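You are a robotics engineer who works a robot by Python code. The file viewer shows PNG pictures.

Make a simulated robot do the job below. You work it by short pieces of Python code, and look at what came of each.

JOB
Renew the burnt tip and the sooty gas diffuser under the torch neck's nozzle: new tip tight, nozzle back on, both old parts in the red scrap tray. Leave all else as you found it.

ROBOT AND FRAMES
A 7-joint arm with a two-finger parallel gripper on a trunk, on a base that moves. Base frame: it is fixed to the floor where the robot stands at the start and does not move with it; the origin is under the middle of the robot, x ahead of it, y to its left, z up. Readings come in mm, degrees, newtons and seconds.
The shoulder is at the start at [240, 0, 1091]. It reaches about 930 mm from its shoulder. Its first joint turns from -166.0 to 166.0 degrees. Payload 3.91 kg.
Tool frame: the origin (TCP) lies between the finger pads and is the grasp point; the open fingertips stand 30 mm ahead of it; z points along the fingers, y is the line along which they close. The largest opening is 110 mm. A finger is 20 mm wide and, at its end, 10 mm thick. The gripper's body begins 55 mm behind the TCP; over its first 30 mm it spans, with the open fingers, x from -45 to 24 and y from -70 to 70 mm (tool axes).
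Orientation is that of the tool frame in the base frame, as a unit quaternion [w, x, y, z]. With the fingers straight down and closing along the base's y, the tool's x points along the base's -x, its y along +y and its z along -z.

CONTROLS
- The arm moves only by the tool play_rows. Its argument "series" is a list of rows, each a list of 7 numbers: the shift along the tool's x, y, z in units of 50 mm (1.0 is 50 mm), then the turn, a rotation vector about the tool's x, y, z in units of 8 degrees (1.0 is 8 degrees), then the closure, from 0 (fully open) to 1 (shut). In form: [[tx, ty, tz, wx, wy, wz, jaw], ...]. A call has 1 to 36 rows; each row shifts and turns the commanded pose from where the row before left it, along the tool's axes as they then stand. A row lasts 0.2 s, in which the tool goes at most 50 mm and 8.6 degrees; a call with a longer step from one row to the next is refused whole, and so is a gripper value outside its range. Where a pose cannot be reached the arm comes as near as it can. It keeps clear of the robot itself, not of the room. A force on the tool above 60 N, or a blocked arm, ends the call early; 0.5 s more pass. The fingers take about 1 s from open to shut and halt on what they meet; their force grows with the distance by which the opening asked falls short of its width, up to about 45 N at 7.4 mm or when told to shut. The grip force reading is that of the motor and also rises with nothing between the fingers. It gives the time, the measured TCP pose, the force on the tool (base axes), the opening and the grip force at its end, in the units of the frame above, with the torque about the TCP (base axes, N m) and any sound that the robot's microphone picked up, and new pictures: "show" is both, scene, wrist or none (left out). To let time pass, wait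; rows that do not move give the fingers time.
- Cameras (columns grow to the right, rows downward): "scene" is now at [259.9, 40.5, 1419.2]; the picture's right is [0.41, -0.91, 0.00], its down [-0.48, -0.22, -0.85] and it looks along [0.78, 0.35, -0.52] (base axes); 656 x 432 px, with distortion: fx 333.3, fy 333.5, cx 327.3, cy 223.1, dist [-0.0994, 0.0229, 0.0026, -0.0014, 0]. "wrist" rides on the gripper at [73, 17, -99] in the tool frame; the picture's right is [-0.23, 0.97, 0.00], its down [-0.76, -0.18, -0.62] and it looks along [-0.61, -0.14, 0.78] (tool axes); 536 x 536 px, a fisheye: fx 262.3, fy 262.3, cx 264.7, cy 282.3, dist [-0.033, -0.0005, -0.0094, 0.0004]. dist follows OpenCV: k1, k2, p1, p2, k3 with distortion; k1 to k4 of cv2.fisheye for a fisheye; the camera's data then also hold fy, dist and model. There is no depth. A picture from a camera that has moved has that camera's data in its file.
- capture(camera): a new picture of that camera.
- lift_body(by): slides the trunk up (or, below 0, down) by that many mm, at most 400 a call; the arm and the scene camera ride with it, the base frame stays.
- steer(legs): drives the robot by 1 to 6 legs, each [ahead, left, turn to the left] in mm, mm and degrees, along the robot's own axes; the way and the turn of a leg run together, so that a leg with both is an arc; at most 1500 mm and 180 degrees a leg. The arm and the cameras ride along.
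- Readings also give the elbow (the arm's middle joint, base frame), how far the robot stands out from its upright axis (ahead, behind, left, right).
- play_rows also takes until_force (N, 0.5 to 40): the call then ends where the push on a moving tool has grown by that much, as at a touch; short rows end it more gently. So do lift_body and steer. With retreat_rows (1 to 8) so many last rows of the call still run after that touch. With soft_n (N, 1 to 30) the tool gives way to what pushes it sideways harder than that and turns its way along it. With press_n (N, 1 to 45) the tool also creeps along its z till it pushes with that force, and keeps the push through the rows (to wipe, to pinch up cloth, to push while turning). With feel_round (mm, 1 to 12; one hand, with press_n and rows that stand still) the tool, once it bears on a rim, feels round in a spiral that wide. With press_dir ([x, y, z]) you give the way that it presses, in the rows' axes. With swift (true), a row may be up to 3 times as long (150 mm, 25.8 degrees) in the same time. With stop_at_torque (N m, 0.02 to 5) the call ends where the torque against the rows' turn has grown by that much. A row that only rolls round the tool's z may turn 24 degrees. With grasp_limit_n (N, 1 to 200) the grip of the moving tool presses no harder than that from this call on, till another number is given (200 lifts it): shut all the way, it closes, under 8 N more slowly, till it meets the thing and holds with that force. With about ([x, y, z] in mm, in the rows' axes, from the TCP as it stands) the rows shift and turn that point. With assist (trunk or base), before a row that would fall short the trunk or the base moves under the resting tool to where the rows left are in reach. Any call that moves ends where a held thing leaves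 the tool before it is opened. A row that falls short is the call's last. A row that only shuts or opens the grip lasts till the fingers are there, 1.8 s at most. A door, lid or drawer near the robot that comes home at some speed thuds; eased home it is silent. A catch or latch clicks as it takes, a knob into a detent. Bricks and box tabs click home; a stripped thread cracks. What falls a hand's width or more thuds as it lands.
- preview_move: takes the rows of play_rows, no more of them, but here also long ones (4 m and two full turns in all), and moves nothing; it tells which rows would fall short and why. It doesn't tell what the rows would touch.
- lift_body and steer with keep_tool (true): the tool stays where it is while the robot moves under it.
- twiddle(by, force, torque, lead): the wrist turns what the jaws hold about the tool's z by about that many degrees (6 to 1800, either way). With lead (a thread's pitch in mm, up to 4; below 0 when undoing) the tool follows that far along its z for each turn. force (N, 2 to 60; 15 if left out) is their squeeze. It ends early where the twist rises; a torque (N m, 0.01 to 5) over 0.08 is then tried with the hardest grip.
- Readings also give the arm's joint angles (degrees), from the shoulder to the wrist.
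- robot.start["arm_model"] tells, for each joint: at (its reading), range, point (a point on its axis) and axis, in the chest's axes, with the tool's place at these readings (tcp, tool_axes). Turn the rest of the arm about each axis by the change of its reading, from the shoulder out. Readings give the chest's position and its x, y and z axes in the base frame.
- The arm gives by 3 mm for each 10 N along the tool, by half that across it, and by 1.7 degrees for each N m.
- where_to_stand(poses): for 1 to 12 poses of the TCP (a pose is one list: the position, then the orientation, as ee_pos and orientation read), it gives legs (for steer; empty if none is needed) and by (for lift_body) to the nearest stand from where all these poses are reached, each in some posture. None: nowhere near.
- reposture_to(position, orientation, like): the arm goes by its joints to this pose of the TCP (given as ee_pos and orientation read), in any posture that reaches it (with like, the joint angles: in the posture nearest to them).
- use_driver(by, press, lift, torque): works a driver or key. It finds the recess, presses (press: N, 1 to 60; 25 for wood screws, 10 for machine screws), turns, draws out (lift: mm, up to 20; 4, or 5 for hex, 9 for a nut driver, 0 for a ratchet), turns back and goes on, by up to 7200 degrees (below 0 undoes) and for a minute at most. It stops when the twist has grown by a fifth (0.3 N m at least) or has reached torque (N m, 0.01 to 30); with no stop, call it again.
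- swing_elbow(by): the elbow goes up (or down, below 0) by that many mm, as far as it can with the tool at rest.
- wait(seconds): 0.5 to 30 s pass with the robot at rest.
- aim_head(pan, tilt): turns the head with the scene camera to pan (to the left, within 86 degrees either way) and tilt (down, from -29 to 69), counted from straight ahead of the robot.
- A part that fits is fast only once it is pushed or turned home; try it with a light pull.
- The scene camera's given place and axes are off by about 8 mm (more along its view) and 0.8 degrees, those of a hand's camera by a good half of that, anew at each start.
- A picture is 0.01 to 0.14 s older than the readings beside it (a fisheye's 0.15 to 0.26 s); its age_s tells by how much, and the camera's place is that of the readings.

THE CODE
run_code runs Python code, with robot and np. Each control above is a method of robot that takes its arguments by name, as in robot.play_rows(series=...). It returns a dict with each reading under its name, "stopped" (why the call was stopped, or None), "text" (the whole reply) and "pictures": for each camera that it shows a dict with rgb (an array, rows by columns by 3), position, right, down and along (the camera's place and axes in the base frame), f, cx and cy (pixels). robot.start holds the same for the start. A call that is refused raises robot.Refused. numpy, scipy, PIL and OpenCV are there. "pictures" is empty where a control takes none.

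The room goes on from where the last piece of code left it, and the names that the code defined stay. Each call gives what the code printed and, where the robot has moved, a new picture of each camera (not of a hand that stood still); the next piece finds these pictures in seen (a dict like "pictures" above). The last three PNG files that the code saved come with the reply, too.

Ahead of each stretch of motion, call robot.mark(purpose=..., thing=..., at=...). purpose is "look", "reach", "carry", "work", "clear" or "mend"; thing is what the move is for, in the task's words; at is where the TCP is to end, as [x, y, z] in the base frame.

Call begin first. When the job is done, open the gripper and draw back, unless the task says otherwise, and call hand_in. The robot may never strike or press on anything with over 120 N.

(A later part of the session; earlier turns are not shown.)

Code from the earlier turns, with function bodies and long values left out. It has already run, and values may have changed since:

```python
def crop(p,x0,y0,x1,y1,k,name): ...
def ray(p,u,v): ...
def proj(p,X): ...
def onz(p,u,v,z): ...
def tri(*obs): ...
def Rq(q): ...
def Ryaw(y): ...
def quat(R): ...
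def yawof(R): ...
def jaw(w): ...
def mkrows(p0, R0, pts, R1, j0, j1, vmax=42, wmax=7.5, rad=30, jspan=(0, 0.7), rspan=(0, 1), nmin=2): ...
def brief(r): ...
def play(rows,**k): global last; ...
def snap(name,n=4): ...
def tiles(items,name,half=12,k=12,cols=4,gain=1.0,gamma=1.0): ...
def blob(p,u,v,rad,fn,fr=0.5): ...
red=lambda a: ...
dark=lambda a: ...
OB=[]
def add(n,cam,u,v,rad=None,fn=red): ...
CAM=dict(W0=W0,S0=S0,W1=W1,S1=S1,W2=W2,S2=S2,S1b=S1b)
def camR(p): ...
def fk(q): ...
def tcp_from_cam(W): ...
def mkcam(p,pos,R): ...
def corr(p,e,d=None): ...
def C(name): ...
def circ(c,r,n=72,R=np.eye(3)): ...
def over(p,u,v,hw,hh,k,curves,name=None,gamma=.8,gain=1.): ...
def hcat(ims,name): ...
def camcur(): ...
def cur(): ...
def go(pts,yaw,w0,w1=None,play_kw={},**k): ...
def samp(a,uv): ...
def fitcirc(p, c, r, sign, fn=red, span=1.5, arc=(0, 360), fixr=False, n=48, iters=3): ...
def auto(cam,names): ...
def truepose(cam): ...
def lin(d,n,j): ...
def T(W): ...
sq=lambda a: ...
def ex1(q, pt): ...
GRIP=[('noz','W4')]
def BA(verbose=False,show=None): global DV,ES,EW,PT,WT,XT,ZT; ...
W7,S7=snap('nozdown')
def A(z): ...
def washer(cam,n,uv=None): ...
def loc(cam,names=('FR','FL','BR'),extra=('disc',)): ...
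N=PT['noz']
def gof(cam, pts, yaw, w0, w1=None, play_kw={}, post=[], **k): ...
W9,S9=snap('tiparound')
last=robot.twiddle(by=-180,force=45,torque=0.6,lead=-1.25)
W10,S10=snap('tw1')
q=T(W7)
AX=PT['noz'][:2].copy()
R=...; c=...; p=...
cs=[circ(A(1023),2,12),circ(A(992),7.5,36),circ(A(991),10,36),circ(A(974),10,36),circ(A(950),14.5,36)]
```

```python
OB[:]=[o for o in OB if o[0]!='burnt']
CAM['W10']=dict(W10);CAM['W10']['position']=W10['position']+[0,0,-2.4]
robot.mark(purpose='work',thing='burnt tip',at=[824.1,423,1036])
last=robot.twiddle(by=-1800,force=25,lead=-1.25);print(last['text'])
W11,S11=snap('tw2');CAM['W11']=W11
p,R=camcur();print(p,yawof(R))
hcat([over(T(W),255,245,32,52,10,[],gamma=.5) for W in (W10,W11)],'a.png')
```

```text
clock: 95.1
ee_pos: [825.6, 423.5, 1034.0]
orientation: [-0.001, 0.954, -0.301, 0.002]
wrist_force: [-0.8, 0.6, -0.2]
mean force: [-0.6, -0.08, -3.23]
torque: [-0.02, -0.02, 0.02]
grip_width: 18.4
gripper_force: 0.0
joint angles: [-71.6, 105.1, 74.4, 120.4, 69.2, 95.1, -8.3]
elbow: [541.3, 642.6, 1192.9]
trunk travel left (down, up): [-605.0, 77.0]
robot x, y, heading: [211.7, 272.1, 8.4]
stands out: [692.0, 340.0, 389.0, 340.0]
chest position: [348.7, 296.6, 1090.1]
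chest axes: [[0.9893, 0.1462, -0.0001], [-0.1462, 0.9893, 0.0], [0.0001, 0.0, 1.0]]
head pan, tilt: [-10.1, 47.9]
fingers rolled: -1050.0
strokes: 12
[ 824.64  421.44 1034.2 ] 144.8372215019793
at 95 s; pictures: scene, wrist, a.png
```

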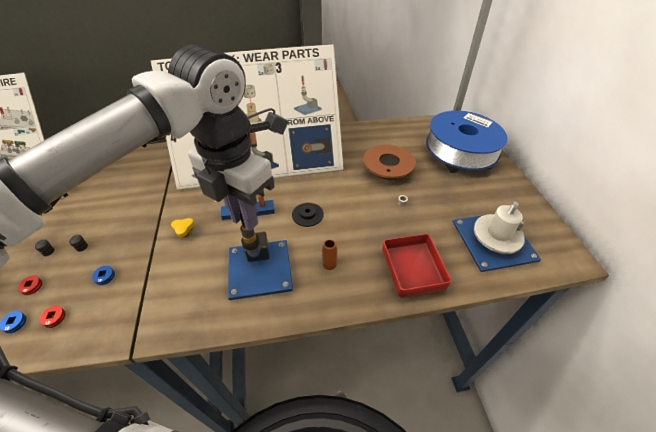

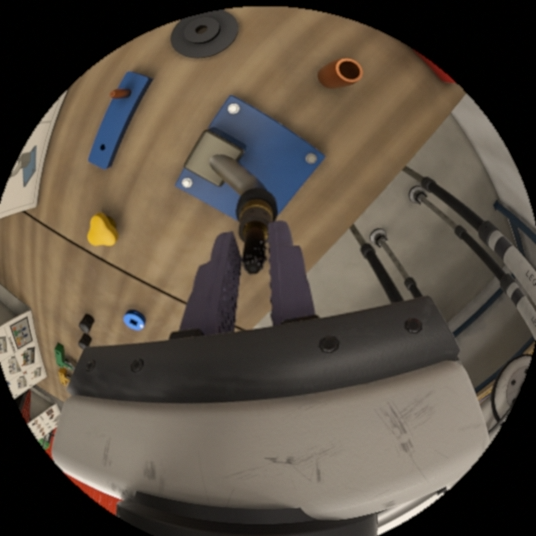

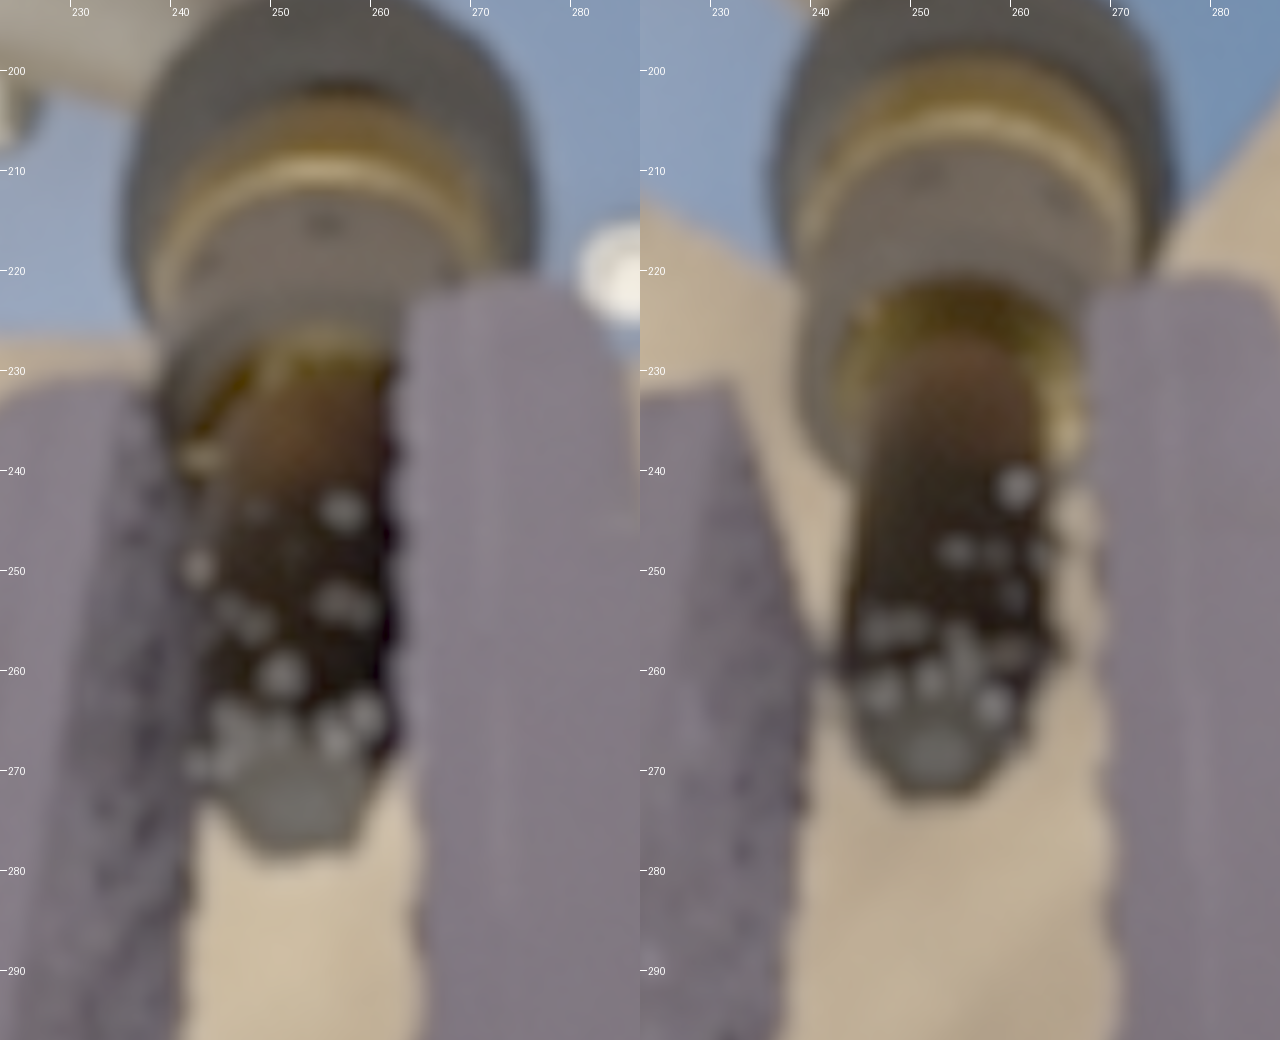

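```python
last=robot.wait(seconds=0.5)
W11,S11=snap('tw2');CAM['W11']=W11;CAM['S11']=S11
loc('W11',('FR','FL','BR','BL') if False else ('FR','BR','BL'),extra=('hole',))
q=C('W11');c,rr,e,n=fitcirc(q,PT['noz2'],8.6,1,fn=sq,span=2.5);print(c,rr,e,n);add('noz2','W11',*proj(q,c)[0])
add('new','W10',89.3,183.7);add('new','W11',113,94.5)
BA(show=['noz','noz2','new','hole']);print(DV['W10'],DV['W11'])
AX=PT['noz'][:2].copy()
for c in('W9','W10','W11'):
    p,R=truepose(c);print(c,p,R.T@(A(1005)-p),np.degrees(R[:2,2]))
def zonaxis(q,u,v,ax=None):
    ax=AX if ax is None else ax
    o,d=ray(q,u,v);t=(ax-o[:2])@d[:2]/(d[:2]@d[:2]);X=o+t*d;return X[2],X[:2]-ax
for c,u,v in(('W8',254.5,251.6),('W9',252.4,272),('W10',252.6,274)):print(c,zonaxis(C(c),u,v))
cs=[circ(A(1027.5),2,12),circ(A(992),7.5,36),circ(A(991),10,36),circ(A(974),10,36),circ(A(995.5),5,24)]
hcat([over(C('W11'),255,237,32,50,10,cs,gamma=.5),over(C('W11'),120,95,20,20,10,[]),over(C('S11'),247,232,18,30,14,[],gamma=.6),over(C('S6'),247,232,18,30,14,[],gamma=.6)],'a.png')
```

```text
FR [-0.37 -0.42  0.  ] 5.78 0.15 36
BR [-0.83 -0.57  0.  ] 5.70 0.11 36
BL [-0.43 -0.45  0.  ] 5.89 0.10 36
[846.49 286.14 912.13] 8.611503707904351 0.09371583277379948 48
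EW [ 4.87  0.39  2.64 -0.28  0.41  0.06] [0.25 0.66 0.86 0.09 0.09 0.09] cam in tool [ 70.05  21.27 -97.18]
noz [ 824.    422.84 1026.41] [0.45 0.44 1.2 ]
noz2 [846.9  286.5  912.29] [0.37 0.31 1.16]
new [996.88 428.63 901.87] [1.98 1.05 3.16]
hole [994.87 500.85 861.55] [1.1  0.86 1.77]
[ 0.06 -0.7  -0.28 -0.08  0.02  0.06] [ 0.22  0.13  0.01  0.03 -0.02 -0.01]
W9 [ 824.01  422.53 1026.76] [-0.31  0.15 21.76] [-0.2  -0.06]
W10 [ 824.19  421.7  1027.23] [-1.3  -0.3  22.22] [ 0.11 -0.45]
W11 [ 824.77  421.62 1034.03] [-1.46 -0.5  29.03] [ 0.28 -0.04]
W8 (np.float64(1024.062785336751), array([ 0.09, -0.12]))
W9 (np.float64(1025.2724664632076), array([ 0.15, -0.2 ]))
W10 (np.float64(1025.9761751747744), array([-0.08, -0.01]))
at 96 s; pictures: scene, wrist
```

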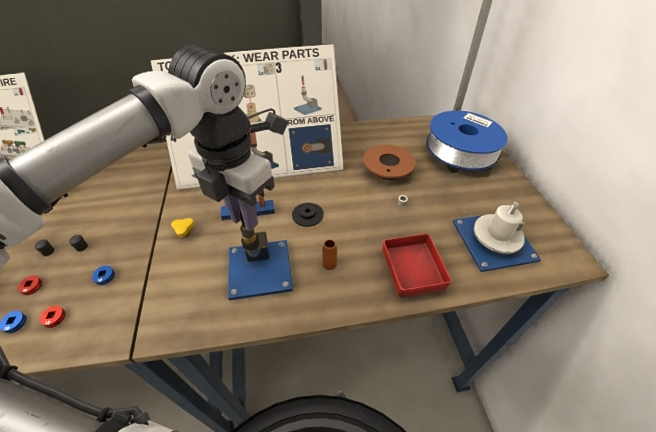

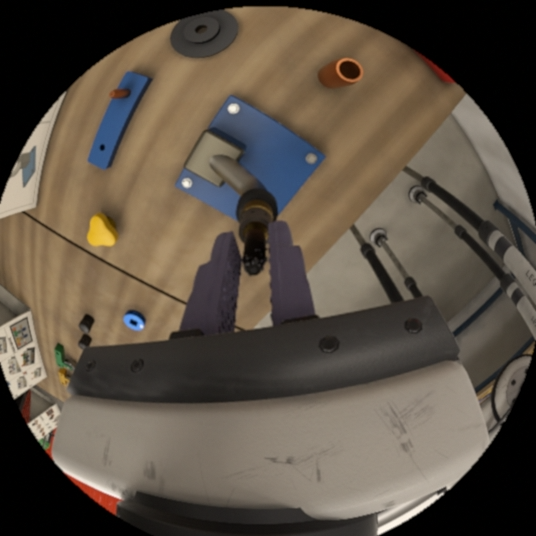

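View /workdir/runs/start0/a.png

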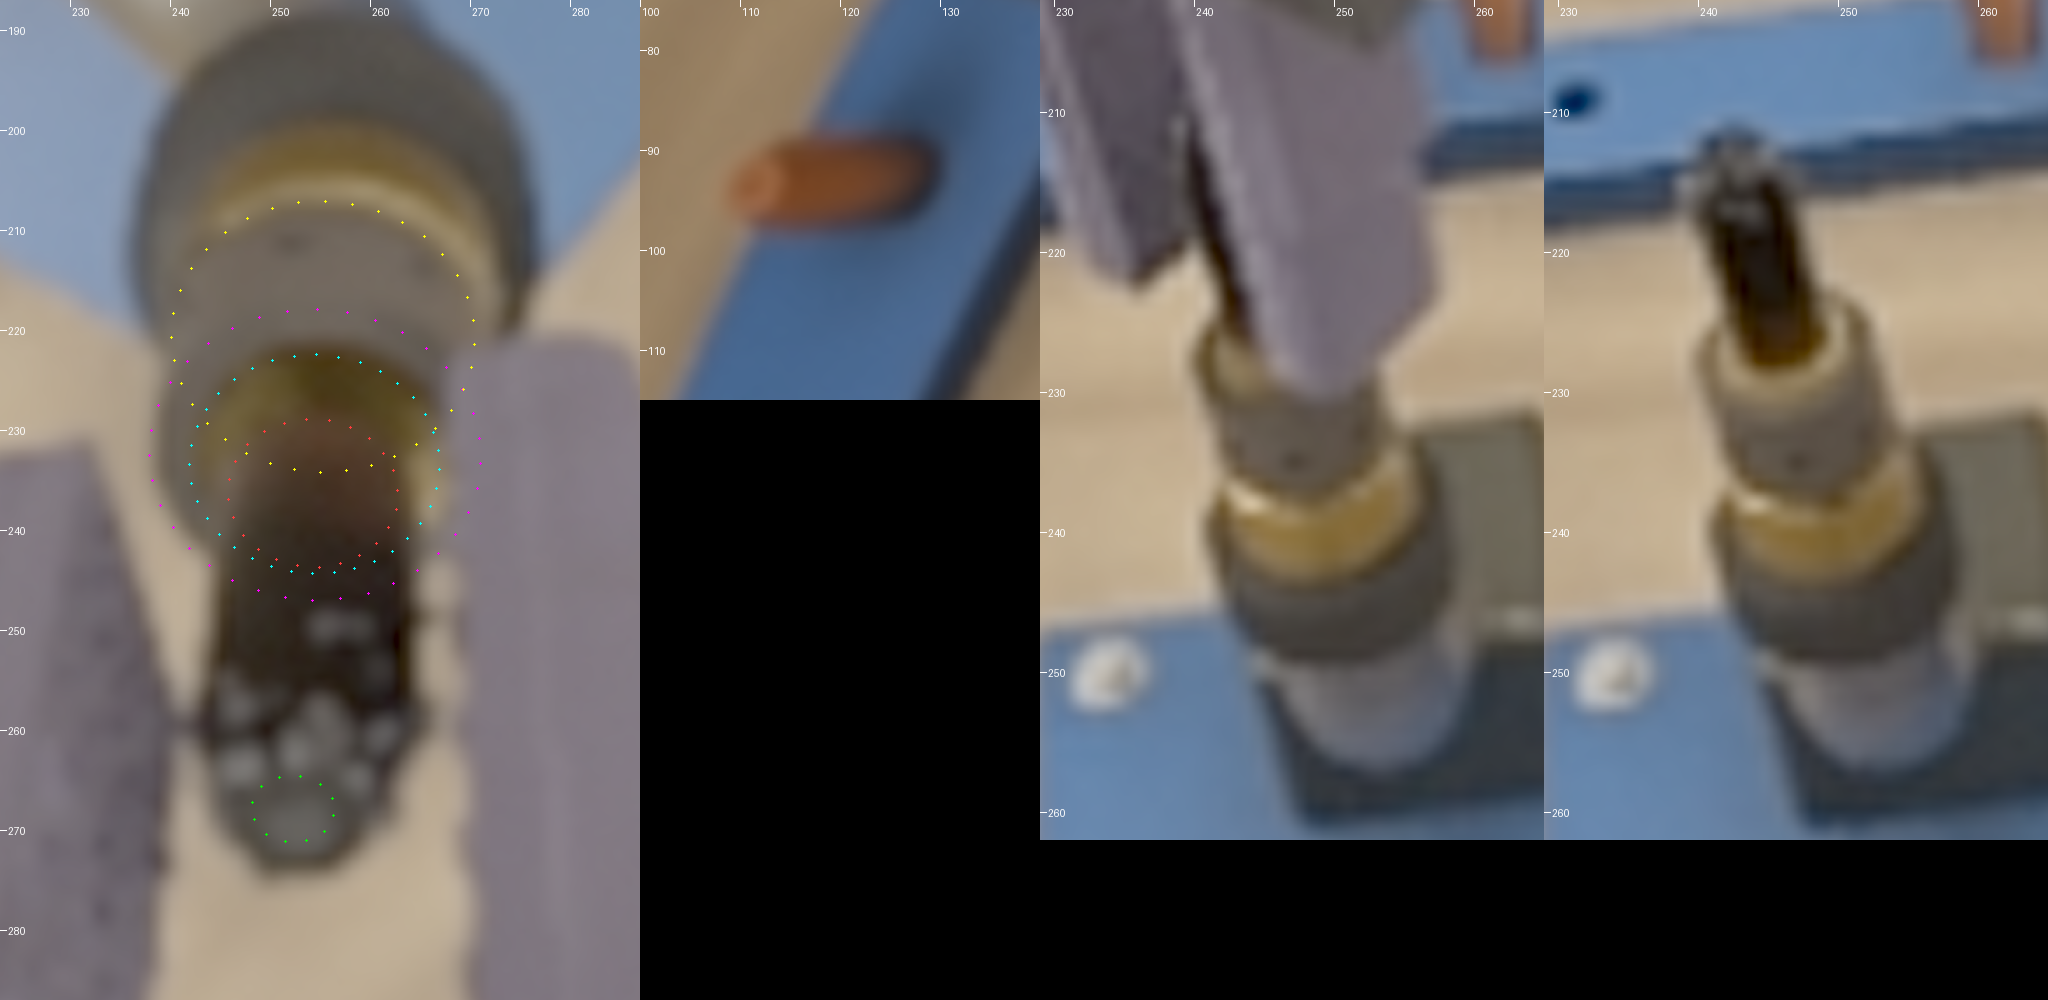

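```python
add('new','W11',111.4,93.6)
robot.mark(purpose='work',thing='burnt tip',at=[824,422.8,1036])
gof('W11',[A(1032)],144.9,7,vmax=10)
last=robot.twiddle(by=-1800,force=25,lead=-1.0);print(last['text'])
W12,S12=snap('tw3');CAM['W12']=W12
p,R=camcur();print(p,yawof(R))
hcat([over(T(W),255,245,32,52,10,[],gamma=.5) for W in (W11,W12)],'t3.png')
```

```text
t 96.6 pos [823.9, 423.2, 1033.5] yaw 144.83 z [ 0.15 -0.29] F [1.7, -2.6, 2.5] T [-0.03, -0.17, -0.03] w 10.6 gf 23.2 stop None 
  q [-71.6, 105.0, 74.5, 120.3, 69.2, 95.1, -8.2]
  n 2 cam-tcp [ 823.58  421.65 1032.13] yaw 144.80 [ 0.05 -0.13] err [-0.42 -1.19  0.13]
clock: 108.7
ee_pos: [823.2, 423.3, 1039.4]
orientation: [0.0, 0.976, 0.218, 0.001]
wrist_force: [0.0, 0.2, 0.1]
torque: [-0.03, -0.01, -0.01]
grip_width: 10.6
gripper_force: 22.1
joint angles: [-71.6, 105.4, 73.8, 120.1, 68.7, 95.6, -68.6]
elbow: [542.5, 646.3, 1193.5]
trunk travel left (down, up): [-605.0, 78.0]
robot x, y, heading: [211.7, 272.1, 8.4]
stands out: [728.0, 340.0, 388.0, 340.0]
chest position: [348.6, 296.7, 1089.9]
chest axes: [[0.9893, 0.1462, 0.0], [-0.1462, 0.9893, 0.0], [0.0, 0.0, 1.0]]
head pan, tilt: [-10.1, 47.9]
fingers rolled: -240.0
strokes: 2
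stopped: it has come off its thread and is still held
[ 822.73  421.31 1037.39] -154.8588416509103
at 109 s; pictures: scene, wrist, t3.png
```

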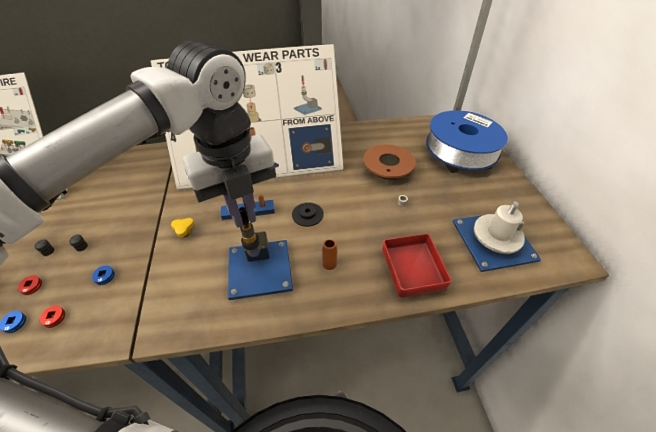

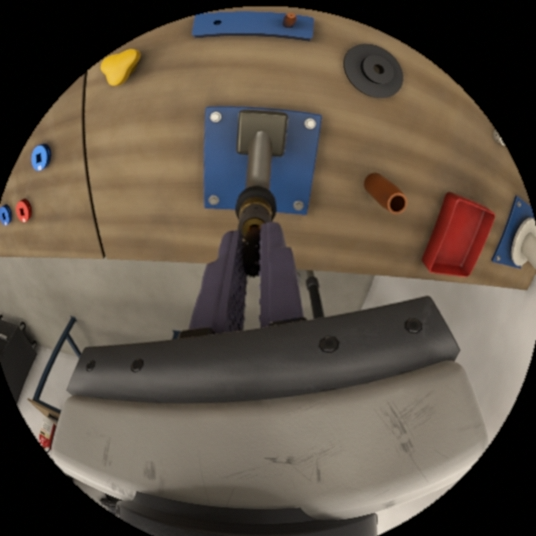

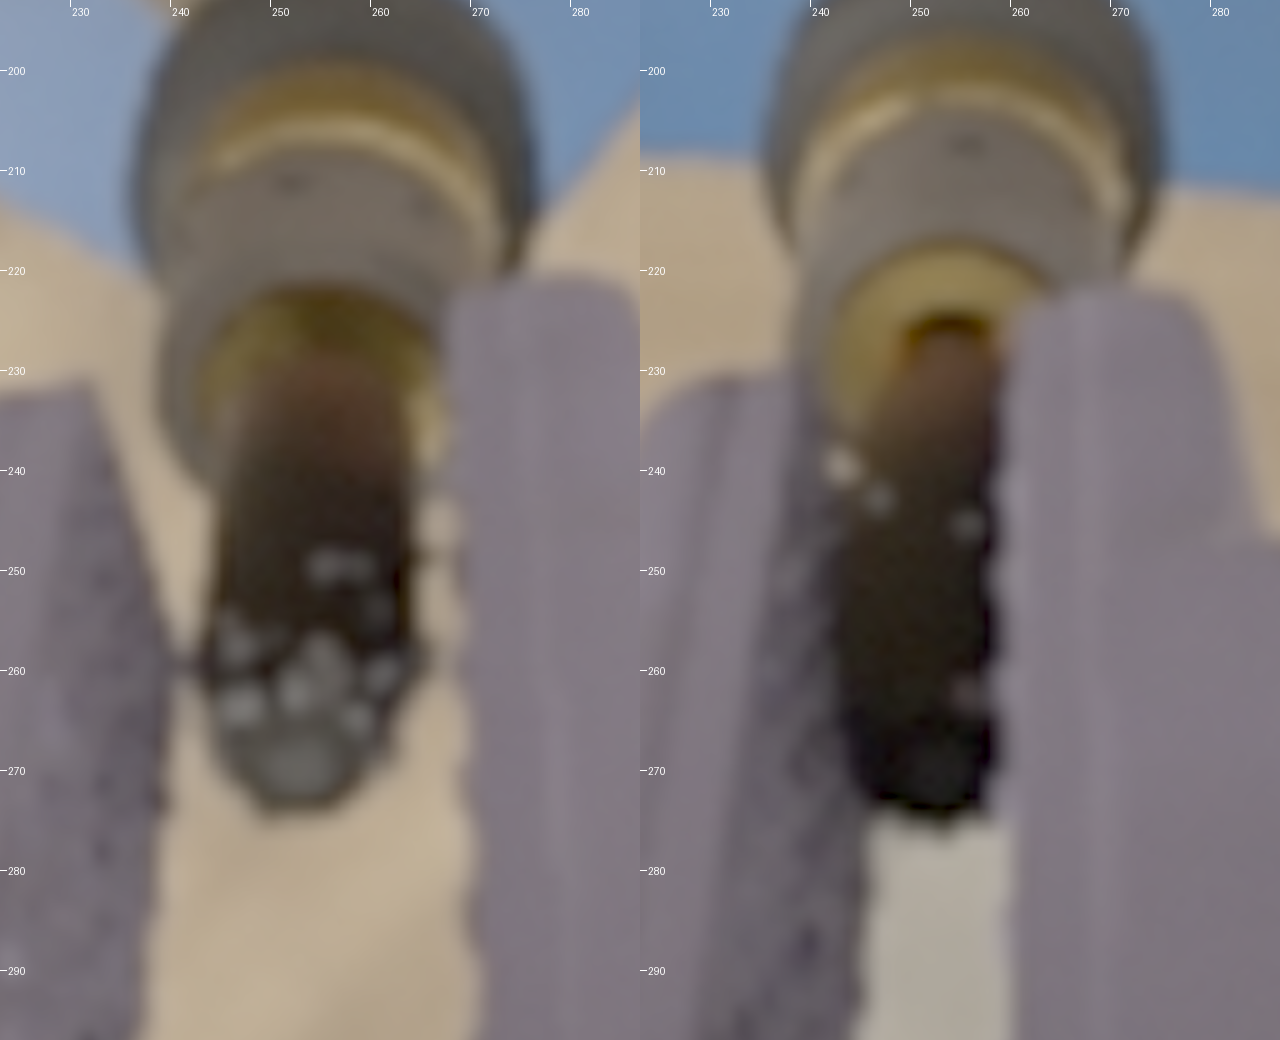

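```python
loc('W12',('FR','FL','BR','BL'),extra=('hole','disc'))
q=C('W12');c,rr,e,n=fitcirc(q,PT['noz2'],8.6,1,fn=sq,span=2.5);print(c,rr,e,n);add('noz2','W12',*proj(q,c)[0])
BA(show=['noz','noz2','new','hole']);print(DV['W12'])
AX=PT['noz'][:2].copy()
yel=lambda a:(a[...,0]+a[...,1]-2*a[...,2])/(a.sum(2)+30)*255
for c_ in('W8','W9','W10','W11','W12'):
    q=C(c_);d=q['position']-A(990);a=np.degrees(np.arctan2(d[1],d[0]))
    p,R=truepose(c_)
    print(c_,'%.0f'%a,p,fitcirc(q,A(992),7.7,-1,fn=yel,arc=(a-100,a+60)),fitcirc(q,A(974),10,1,fn=yel,arc=(a-60,a+60),fixr=True))
for nm,(u,v) in dict(BL=(384,239),BR=(428,235),FR=(451,284),FL=(400,291)).items(): print(nm,onz(C('S8'),u,v,872))
print(tri((C('S8'),384,239),(C('W1'),303,270)),tri((C('S8'),451,284),(C('W1'),232.5,221)))
```

```text
FR [-1.17 -0.42  0.  ] 5.67 0.14 36
FL [-1.25 -0.99  0.  ] 5.82 0.14 36
BR [-2.19 -0.98  0.  ] 5.80 0.11 36
BL [-2.16 -1.41  0.  ] 5.71 0.10 36
[845.55 286.42 912.29] 8.16628155234538 0.1049068652177759 48
EW [ 4.81  0.33  2.2  -0.31  0.43  0.08] [0.23 0.65 0.86 0.08 0.09 0.09] cam in tool [ 70.37  21.29 -97.49]
noz [ 823.64  422.43 1026.97] [0.43 0.42 1.18]
noz2 [846.63 286.37 912.6 ] [0.34 0.3  1.13]
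new [1004.68  431.87  891.08] [2.11 1.11 3.37]
hole [993.19 499.66 863.63] [0.84 0.68 1.58]
[ 0.86  0.39  0.62  0.05 -0.04  0.06]
W8 -144 [ 824.85  422.62 1042.1 ] (array([824.21, 422.29, 992.  ]), np.float64(8.949053833320805), 0.27179842773543744, 47) (array([824.24, 423.2 , 974.  ]), 10, 0.15798248555571426, 48)
W9 -144 [ 824.02  422.42 1026.67] (array([823.7 , 423.22, 992.  ]), np.float64(8.163539748008565), 0.15784904086085658, 48) (array([824.45, 423.17, 974.  ]), 10, 0.0983745172619263, 48)
W10 -84 [ 823.97  421.65 1027.07] (array([824.74, 418.9 , 992.  ]), np.float64(4.562599548003926), 0.5043778843675776, 45) (array([823.37, 423.46, 974.  ]), 10, 0.1516781242721819, 48)
W11 -52 [ 824.25  421.62 1033.82] (array([823.66, 422.15, 992.  ]), np.float64(7.634774311575818), 0.14940120893805398, 48) (array([823.03, 423.35, 974.  ]), 10, 0.12428432927929348, 48)
W12 8 [ 823.68  421.7  1037.95] (array([824.31, 422.24, 992.  ]), np.float64(7.2863776349602185), 0.13270958332747104, 41) (array([823.34, 423.95, 974.  ]), 10, 0.5423658816960374, 40)
BL [885.22 173.25 872.  ]
BR [891.65  80.18 872.  ]
FR [773.55  65.55 872.  ]
FL [764.25 162.89 872.  ]
(array([877.37, 175.32, 880.11]), [1.0146884284940438, 1.0146884284938462]) (array([775.13,  67.58, 874.81]), [3.0796668766136412, 3.0796668766137323])
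at 109 s; pictures: none, as the robot has not moved
```

```python
robot.mark(purpose='carry',thing='burnt tip',at=[822,112,899])
p0,_=truepose('W12')
gof('W12',[[p0[0],p0[1],1080],[822,112,1030],[822,112,899]],95,7,rad=[25,90],rspan=(0.06,0.9),vmax=38,wmax=8.3)
W13,S13=snap('tray1')
```

```text
t 112.9 pos [821.1, 112.7, 901.4] yaw 95.03 z [0.08 0.08] F [0.0, -0.4, -0.5] T [0.0, 0.06, 0.01] w 10.6 gf 22.3 stop None 
  q [-23.6, 93.7, 88.9, 119.5, 86.4, 89.1, -2.7]
  n 19 cam-tcp [822.04 110.65 901.94] yaw 95.07 [ 0.11 -0.06] err [ 0.04 -1.35  2.94]
at 113 s; pictures: scene, wrist
```

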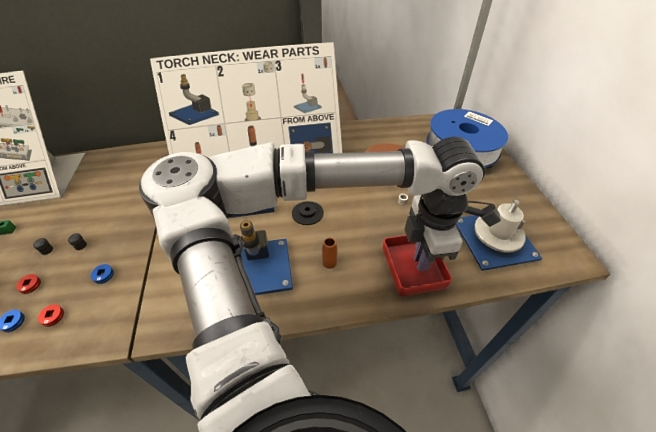

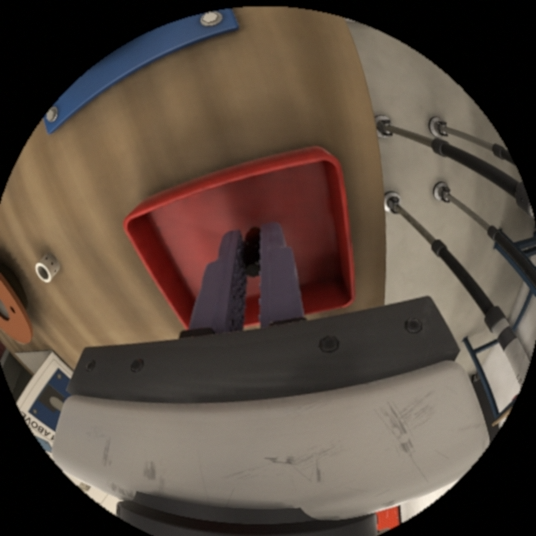

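```python
CAM['W13']=W13
robot.mark(purpose='clear',thing='burnt tip',at=[822,112,901])
play([[0,0,0,0,0,0,jaw(32)]]*2)
W14,S14=snap('tray1open')
Z=lambda w,n=1:[[0,0,0,0,0,0,jaw(w)]]*n
robot.mark(purpose='reach',thing='sooty gas diffuser',at=[823.7,422.6,1026])
p0,_=cur()
AX=np.array([823.7,422.6])
def go(pts,yaw,w0,w1=None,play_kw={},post=[],**k):
    p0,R0=cur();p0=(p0+np.array(last['ee_pos']))/2;R1=Ryaw(yaw) if np.isscalar(yaw) else (R0 if yaw is None else yaw)
    rows=mkrows(p0,R0,pts,R1,jaw(w0),jaw(w0 if w1 is None else w1),**k)+post
    pv=robot.preview_move(series=rows)['text']
    if 'every row is in reach' not in pv: raise Exception(pv)
    r=play(rows,**play_kw);p,R=camcur();print('  n',len(rows),'cam-tcp',p,'yaw %.2f'%yawof(R),np.degrees(R[:2,2]),'err',p-np.array(pts[-1]));return r
go([[p0[0],p0[1],1040],A(1070),A(1026)],53,32,rad=[110,30],rspan=(0.15,0.85),vmax=42,post=Z(32))
W15,S15=snap('difhover');CAM['W15']=W15;CAM['S15']=S15
loc('W15');BA(show=['noz']);p,R=truepose('W15');print(p,R.T@(A(985)-p))
cs=[circ(A(992),3,18),circ(A(992),7.5,36),circ(A(991),10,36),circ(A(974),10,36)]
hcat([over(C('W15'),255,227,32,40,12,cs,gamma=.6),over(C('W15'),255,227,32,40,12,[],gamma=.6)],'d1.png')
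hcat([over(T(W14),255,230,60,60,6,[]),over(C('S15'),416,265,45,40,9,[])],'d2.png')
```

```text
t 113.9 pos [821.1, 112.6, 901.1] yaw 95.03 z [0.16 0.01] F [-0.5, -0.2, 0.6] T [0.0, -0.03, -0.01] w 31.3 gf 0.1 stop None 
  q [-23.5, 93.6, 89.0, 119.5, 86.5, 89.1, -2.7]
t 117.3 pos [824.1, 422.5, 1026.0] yaw 53.08 z [-0.1  -0.05] F [-0.1, 0.6, -0.1] T [0.03, 0.01, -0.01] w 31.3 gf 0.0 stop None 
  q [-70.6, 101.7, 73.8, 120.5, 71.6, 97.7, 82.5]
  n 15 cam-tcp [ 824.12  422.46 1025.45] yaw 53.15 [-0.04 -0.01] err [ 0.42 -0.14 -0.55]
FR [ 0.31 -0.73  0.  ] 5.77 0.12 36
FL [ 0.23 -0.95  0.  ] 5.67 0.10 36
BR [ 0.57 -0.58  0.  ] 5.83 0.09 36
EW [ 4.8   0.34  2.2  -0.31  0.43  0.09] [0.23 0.65 0.86 0.08 0.08 0.09] cam in tool [ 70.37  21.28 -97.49]
noz [ 823.65  422.36 1026.99] [0.43 0.42 1.18]
[ 823.89  422.89 1025.62] [ 0.34 -0.08 40.62]
at 117 s; pictures: scene, wrist, d1.png, d2.png
```

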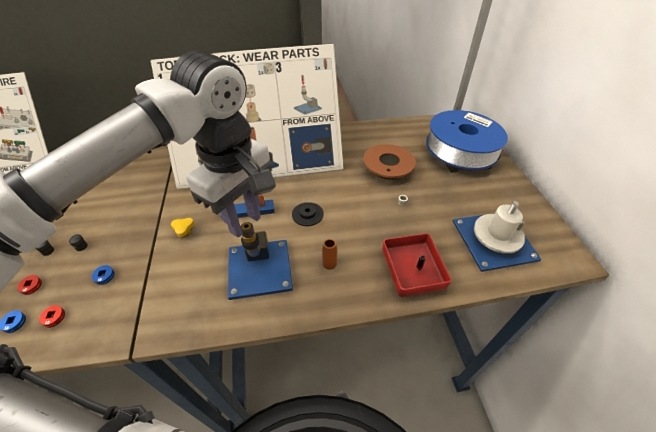

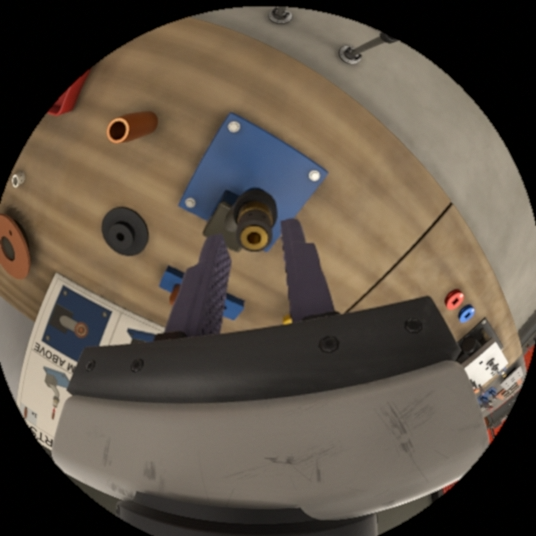

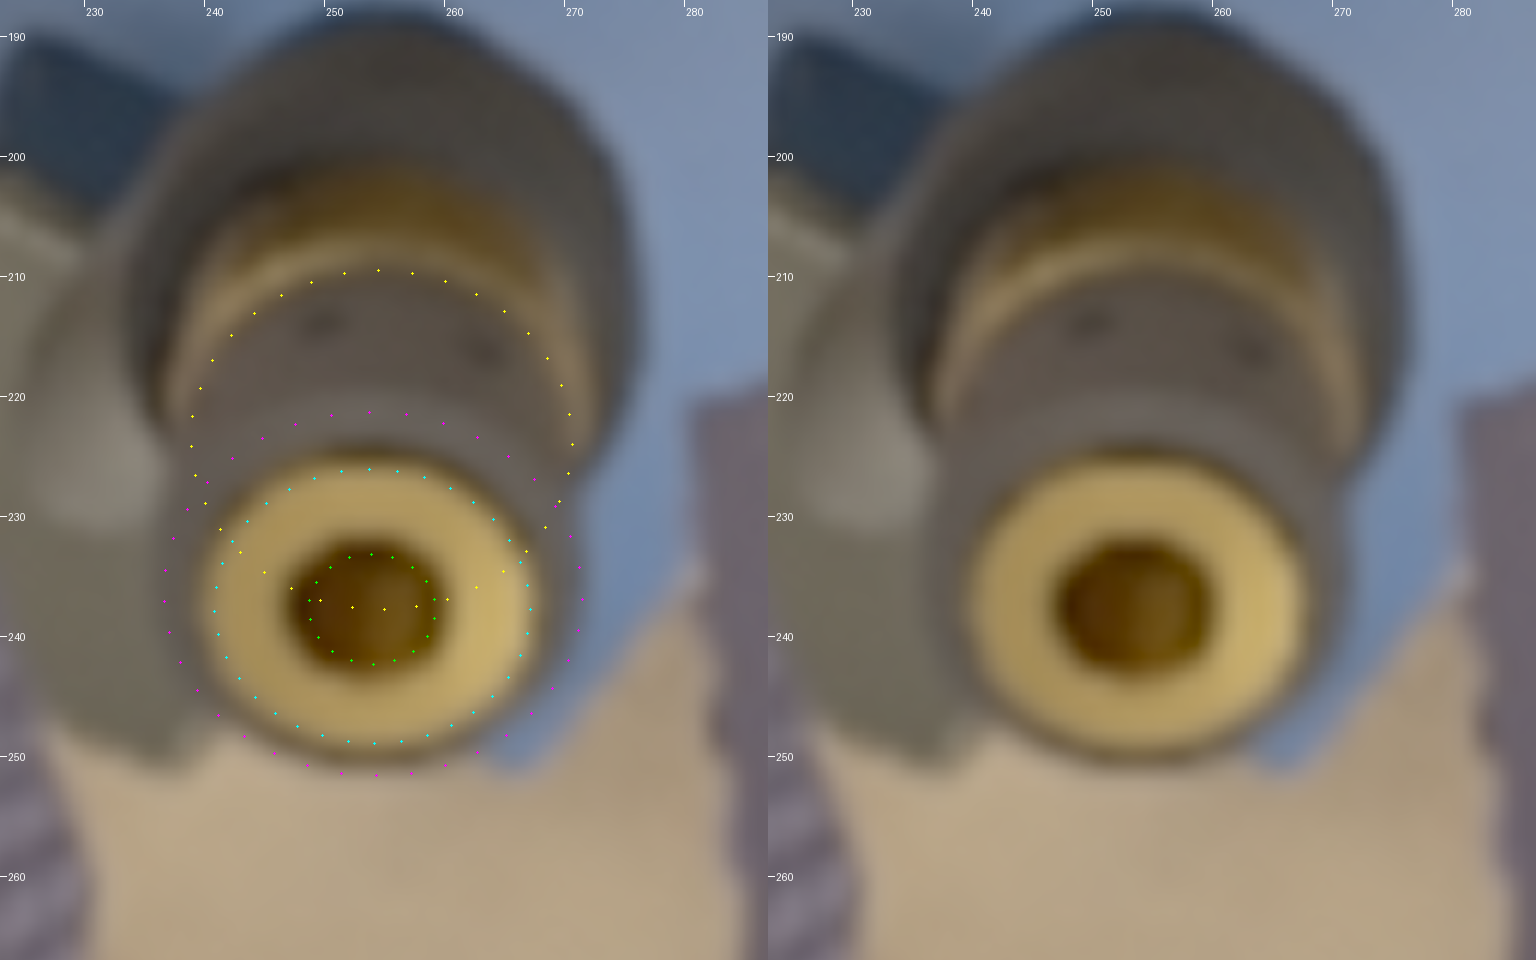

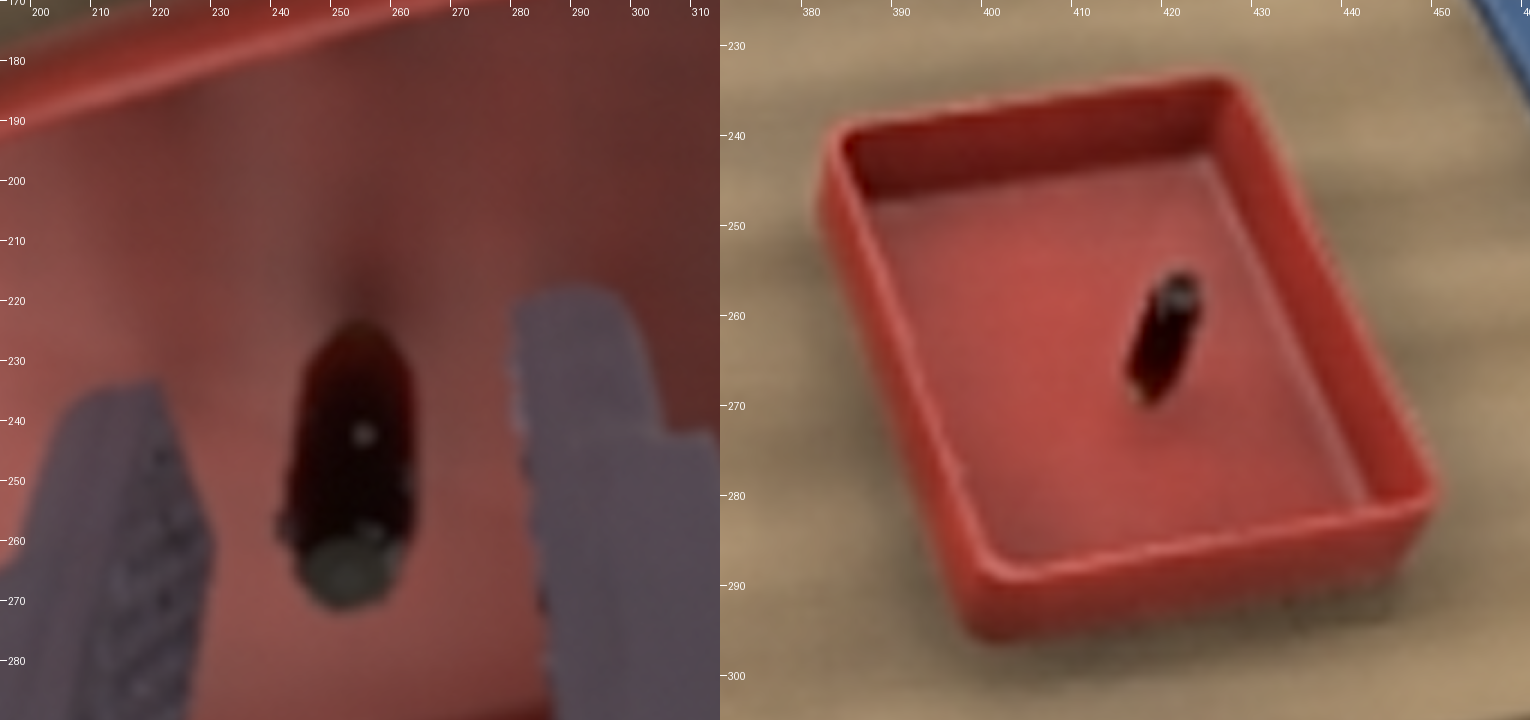

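```python
q=C('W15');hc=fitcirc(q,A(992),3.8,1);ho=fitcirc(q,A(992),7.8,-1);print(hc,ho)
add('hold','W15',*proj(q,(hc[0]+ho[0])/2)[0])
robot.mark(purpose='reach',thing='sooty gas diffuser',at=[823.7,422.6,1007.5])
gof('W15',[A(1007.5)],53,32,vmax=10)
play([[0,0,0,0,0,0,1]]*3,grasp_limit_n=18)
W16,S16=snap('difgrip');CAM['W16']=W16
loc('W16')
q=C('W16');hc=fitcirc(q,A(992),3.8,1,span=2);ho=fitcirc(q,hc[0],7.8,-1);print(hc,ho)
add('hold','W16',*proj(q,hc[0])[0])
BA(show=['noz','hold']);p,R=truepose('W16');print(p,R.T@(A(985)-p))
hcat([over(C('W16'),255,245,36,45,10,cs,gamma=.6),over(C('W16'),255,245,36,45,10,[],gamma=.6)],'d3.png')
```

```text
(array([823.83, 422.41, 992.  ]), np.float64(3.9996442836408472), 0.05687302743195767, 48) (array([823.8 , 422.43, 992.  ]), np.float64(7.699894263514812), 0.06119189281681775, 48)
t 118.2 pos [824.8, 423.6, 1007.4] yaw 53.08 z [-0.1  -0.05] F [0.3, -0.7, 0.1] T [-0.03, 0.02, 0.04] w 31.3 gf 0.0 stop None 
  q [-70.6, 100.5, 75.9, 121.6, 73.6, 96.4, 82.2]
  n 3 cam-tcp [ 823.94  421.37 1006.88] yaw 52.94 [-0.01  0.12] err [ 0.24 -1.23 -0.62]
t 119.8 pos [824.7, 423.9, 1007.4] yaw 53.23 z [-0.41  0.05] F [-3.4, 0.7, -0.3] T [-0.02, 0.07, 0.0] w 19.9 gf 16.0 stop None 
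  q [-70.5, 100.5, 75.9, 121.4, 73.5, 96.5, 82.3]
FR [-0.04 -0.08  0.  ] 5.75 0.11 36
FL [ 0.15 -0.19  0.  ] 5.74 0.07 36
BR [ 0.26 -0.15  0.  ] 5.85 0.09 36
(array([824.19, 422.53, 992.  ]), np.float64(3.9759957307357414), 0.06813172829014953, 48) (array([824.22, 422.52, 992.  ]), np.float64(7.704454615283744), 0.08396673196795078, 48)
EW [ 4.8   0.34  2.19 -0.31  0.43  0.1 ] [0.23 0.65 0.86 0.08 0.08 0.09] cam in tool [ 70.38  21.28 -97.5 ]
noz [ 823.66  422.34 1026.98] [0.43 0.41 1.18]
hold [821.54 420.74 997.06] [2.21 1.65 4.64]
[ 824.29  422.3  1007.47] [ 0.06  0.54 22.48]
at 120 s; pictures: scene, wrist, d3.png
```

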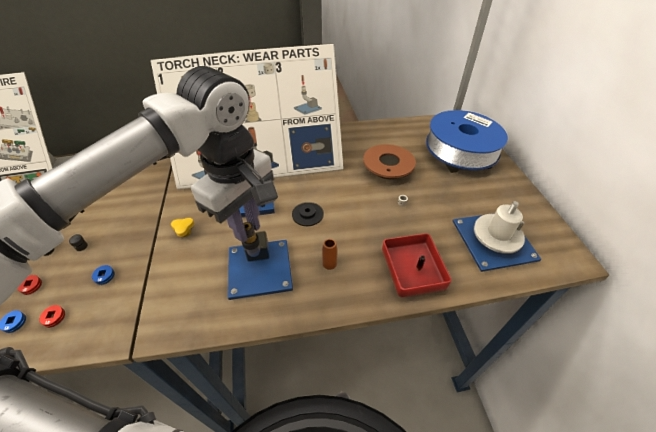

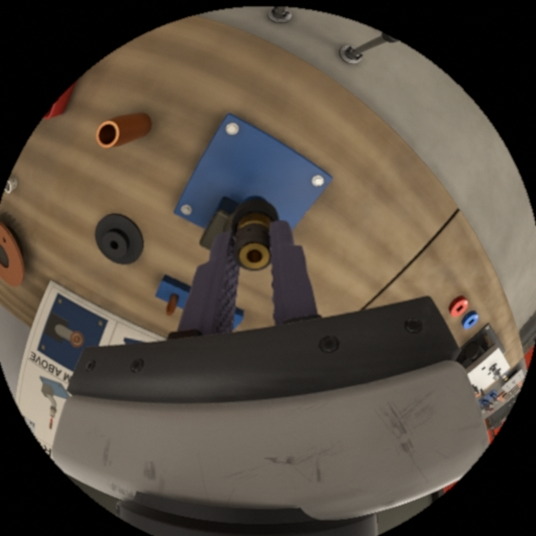

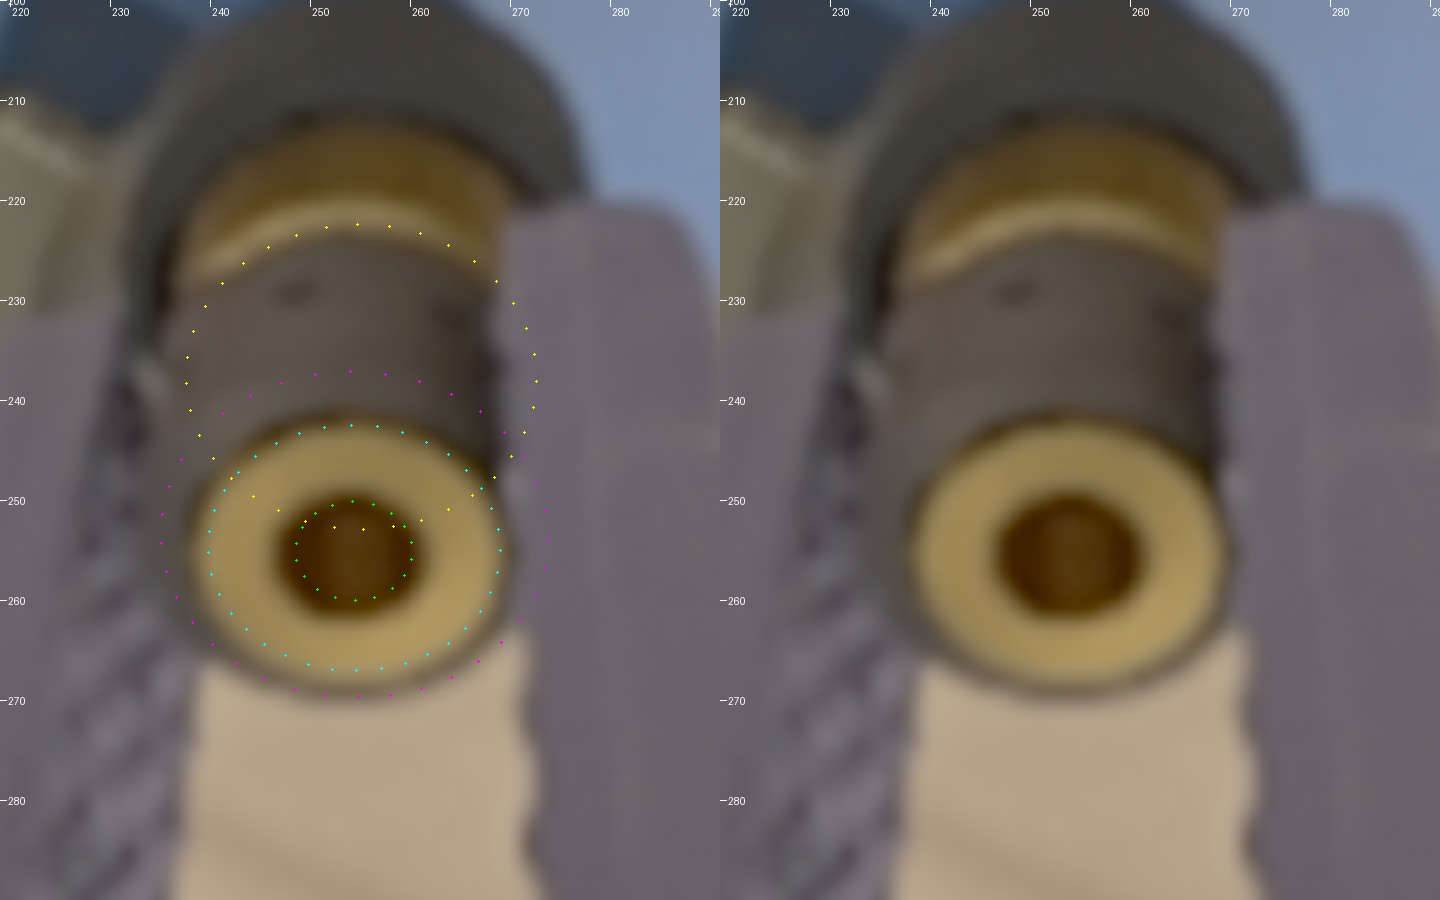

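```python
OB[:]=[o for o in OB if o[:2]!=('hold','W16')]
robot.mark(purpose='work',thing='sooty gas diffuser',at=[823.8,422.5,1034])
play(lin([-.3,.1,26],6,1),until_force=12);print(last['text'][-60:])
W17,S17=snap('diflift');CAM['W17']=W17;CAM['S17']=S17
hcat([over(T(W17),255,240,36,45,10,[circ([0,0,17],10,36),circ([0,0,17],8,36),circ([0,0,33.5],10,36)],gamma=.6),over(T(W17),255,240,36,45,10,[],gamma=.6),over(C('S17'),247,227,18,30,14,[],gamma=.6)],'d4.png')
```

```text
t 121.4 pos [822.7, 424.1, 1032.7] yaw 52.98 z [-0.05  0.1 ] F [-0.3, 0.0, 0.4] T [0.02, 0.03, 0.0] w 19.9 gf 16.3 stop None 
  q [-70.7, 102.2, 72.9, 120.3, 70.7, 98.3, 82.6]
93, 0.0], [-0.0001, 0.0, 1.0]]
head pan, tilt: [-10.1, 47.9]
at 121 s; pictures: scene, wrist, d4.png
```

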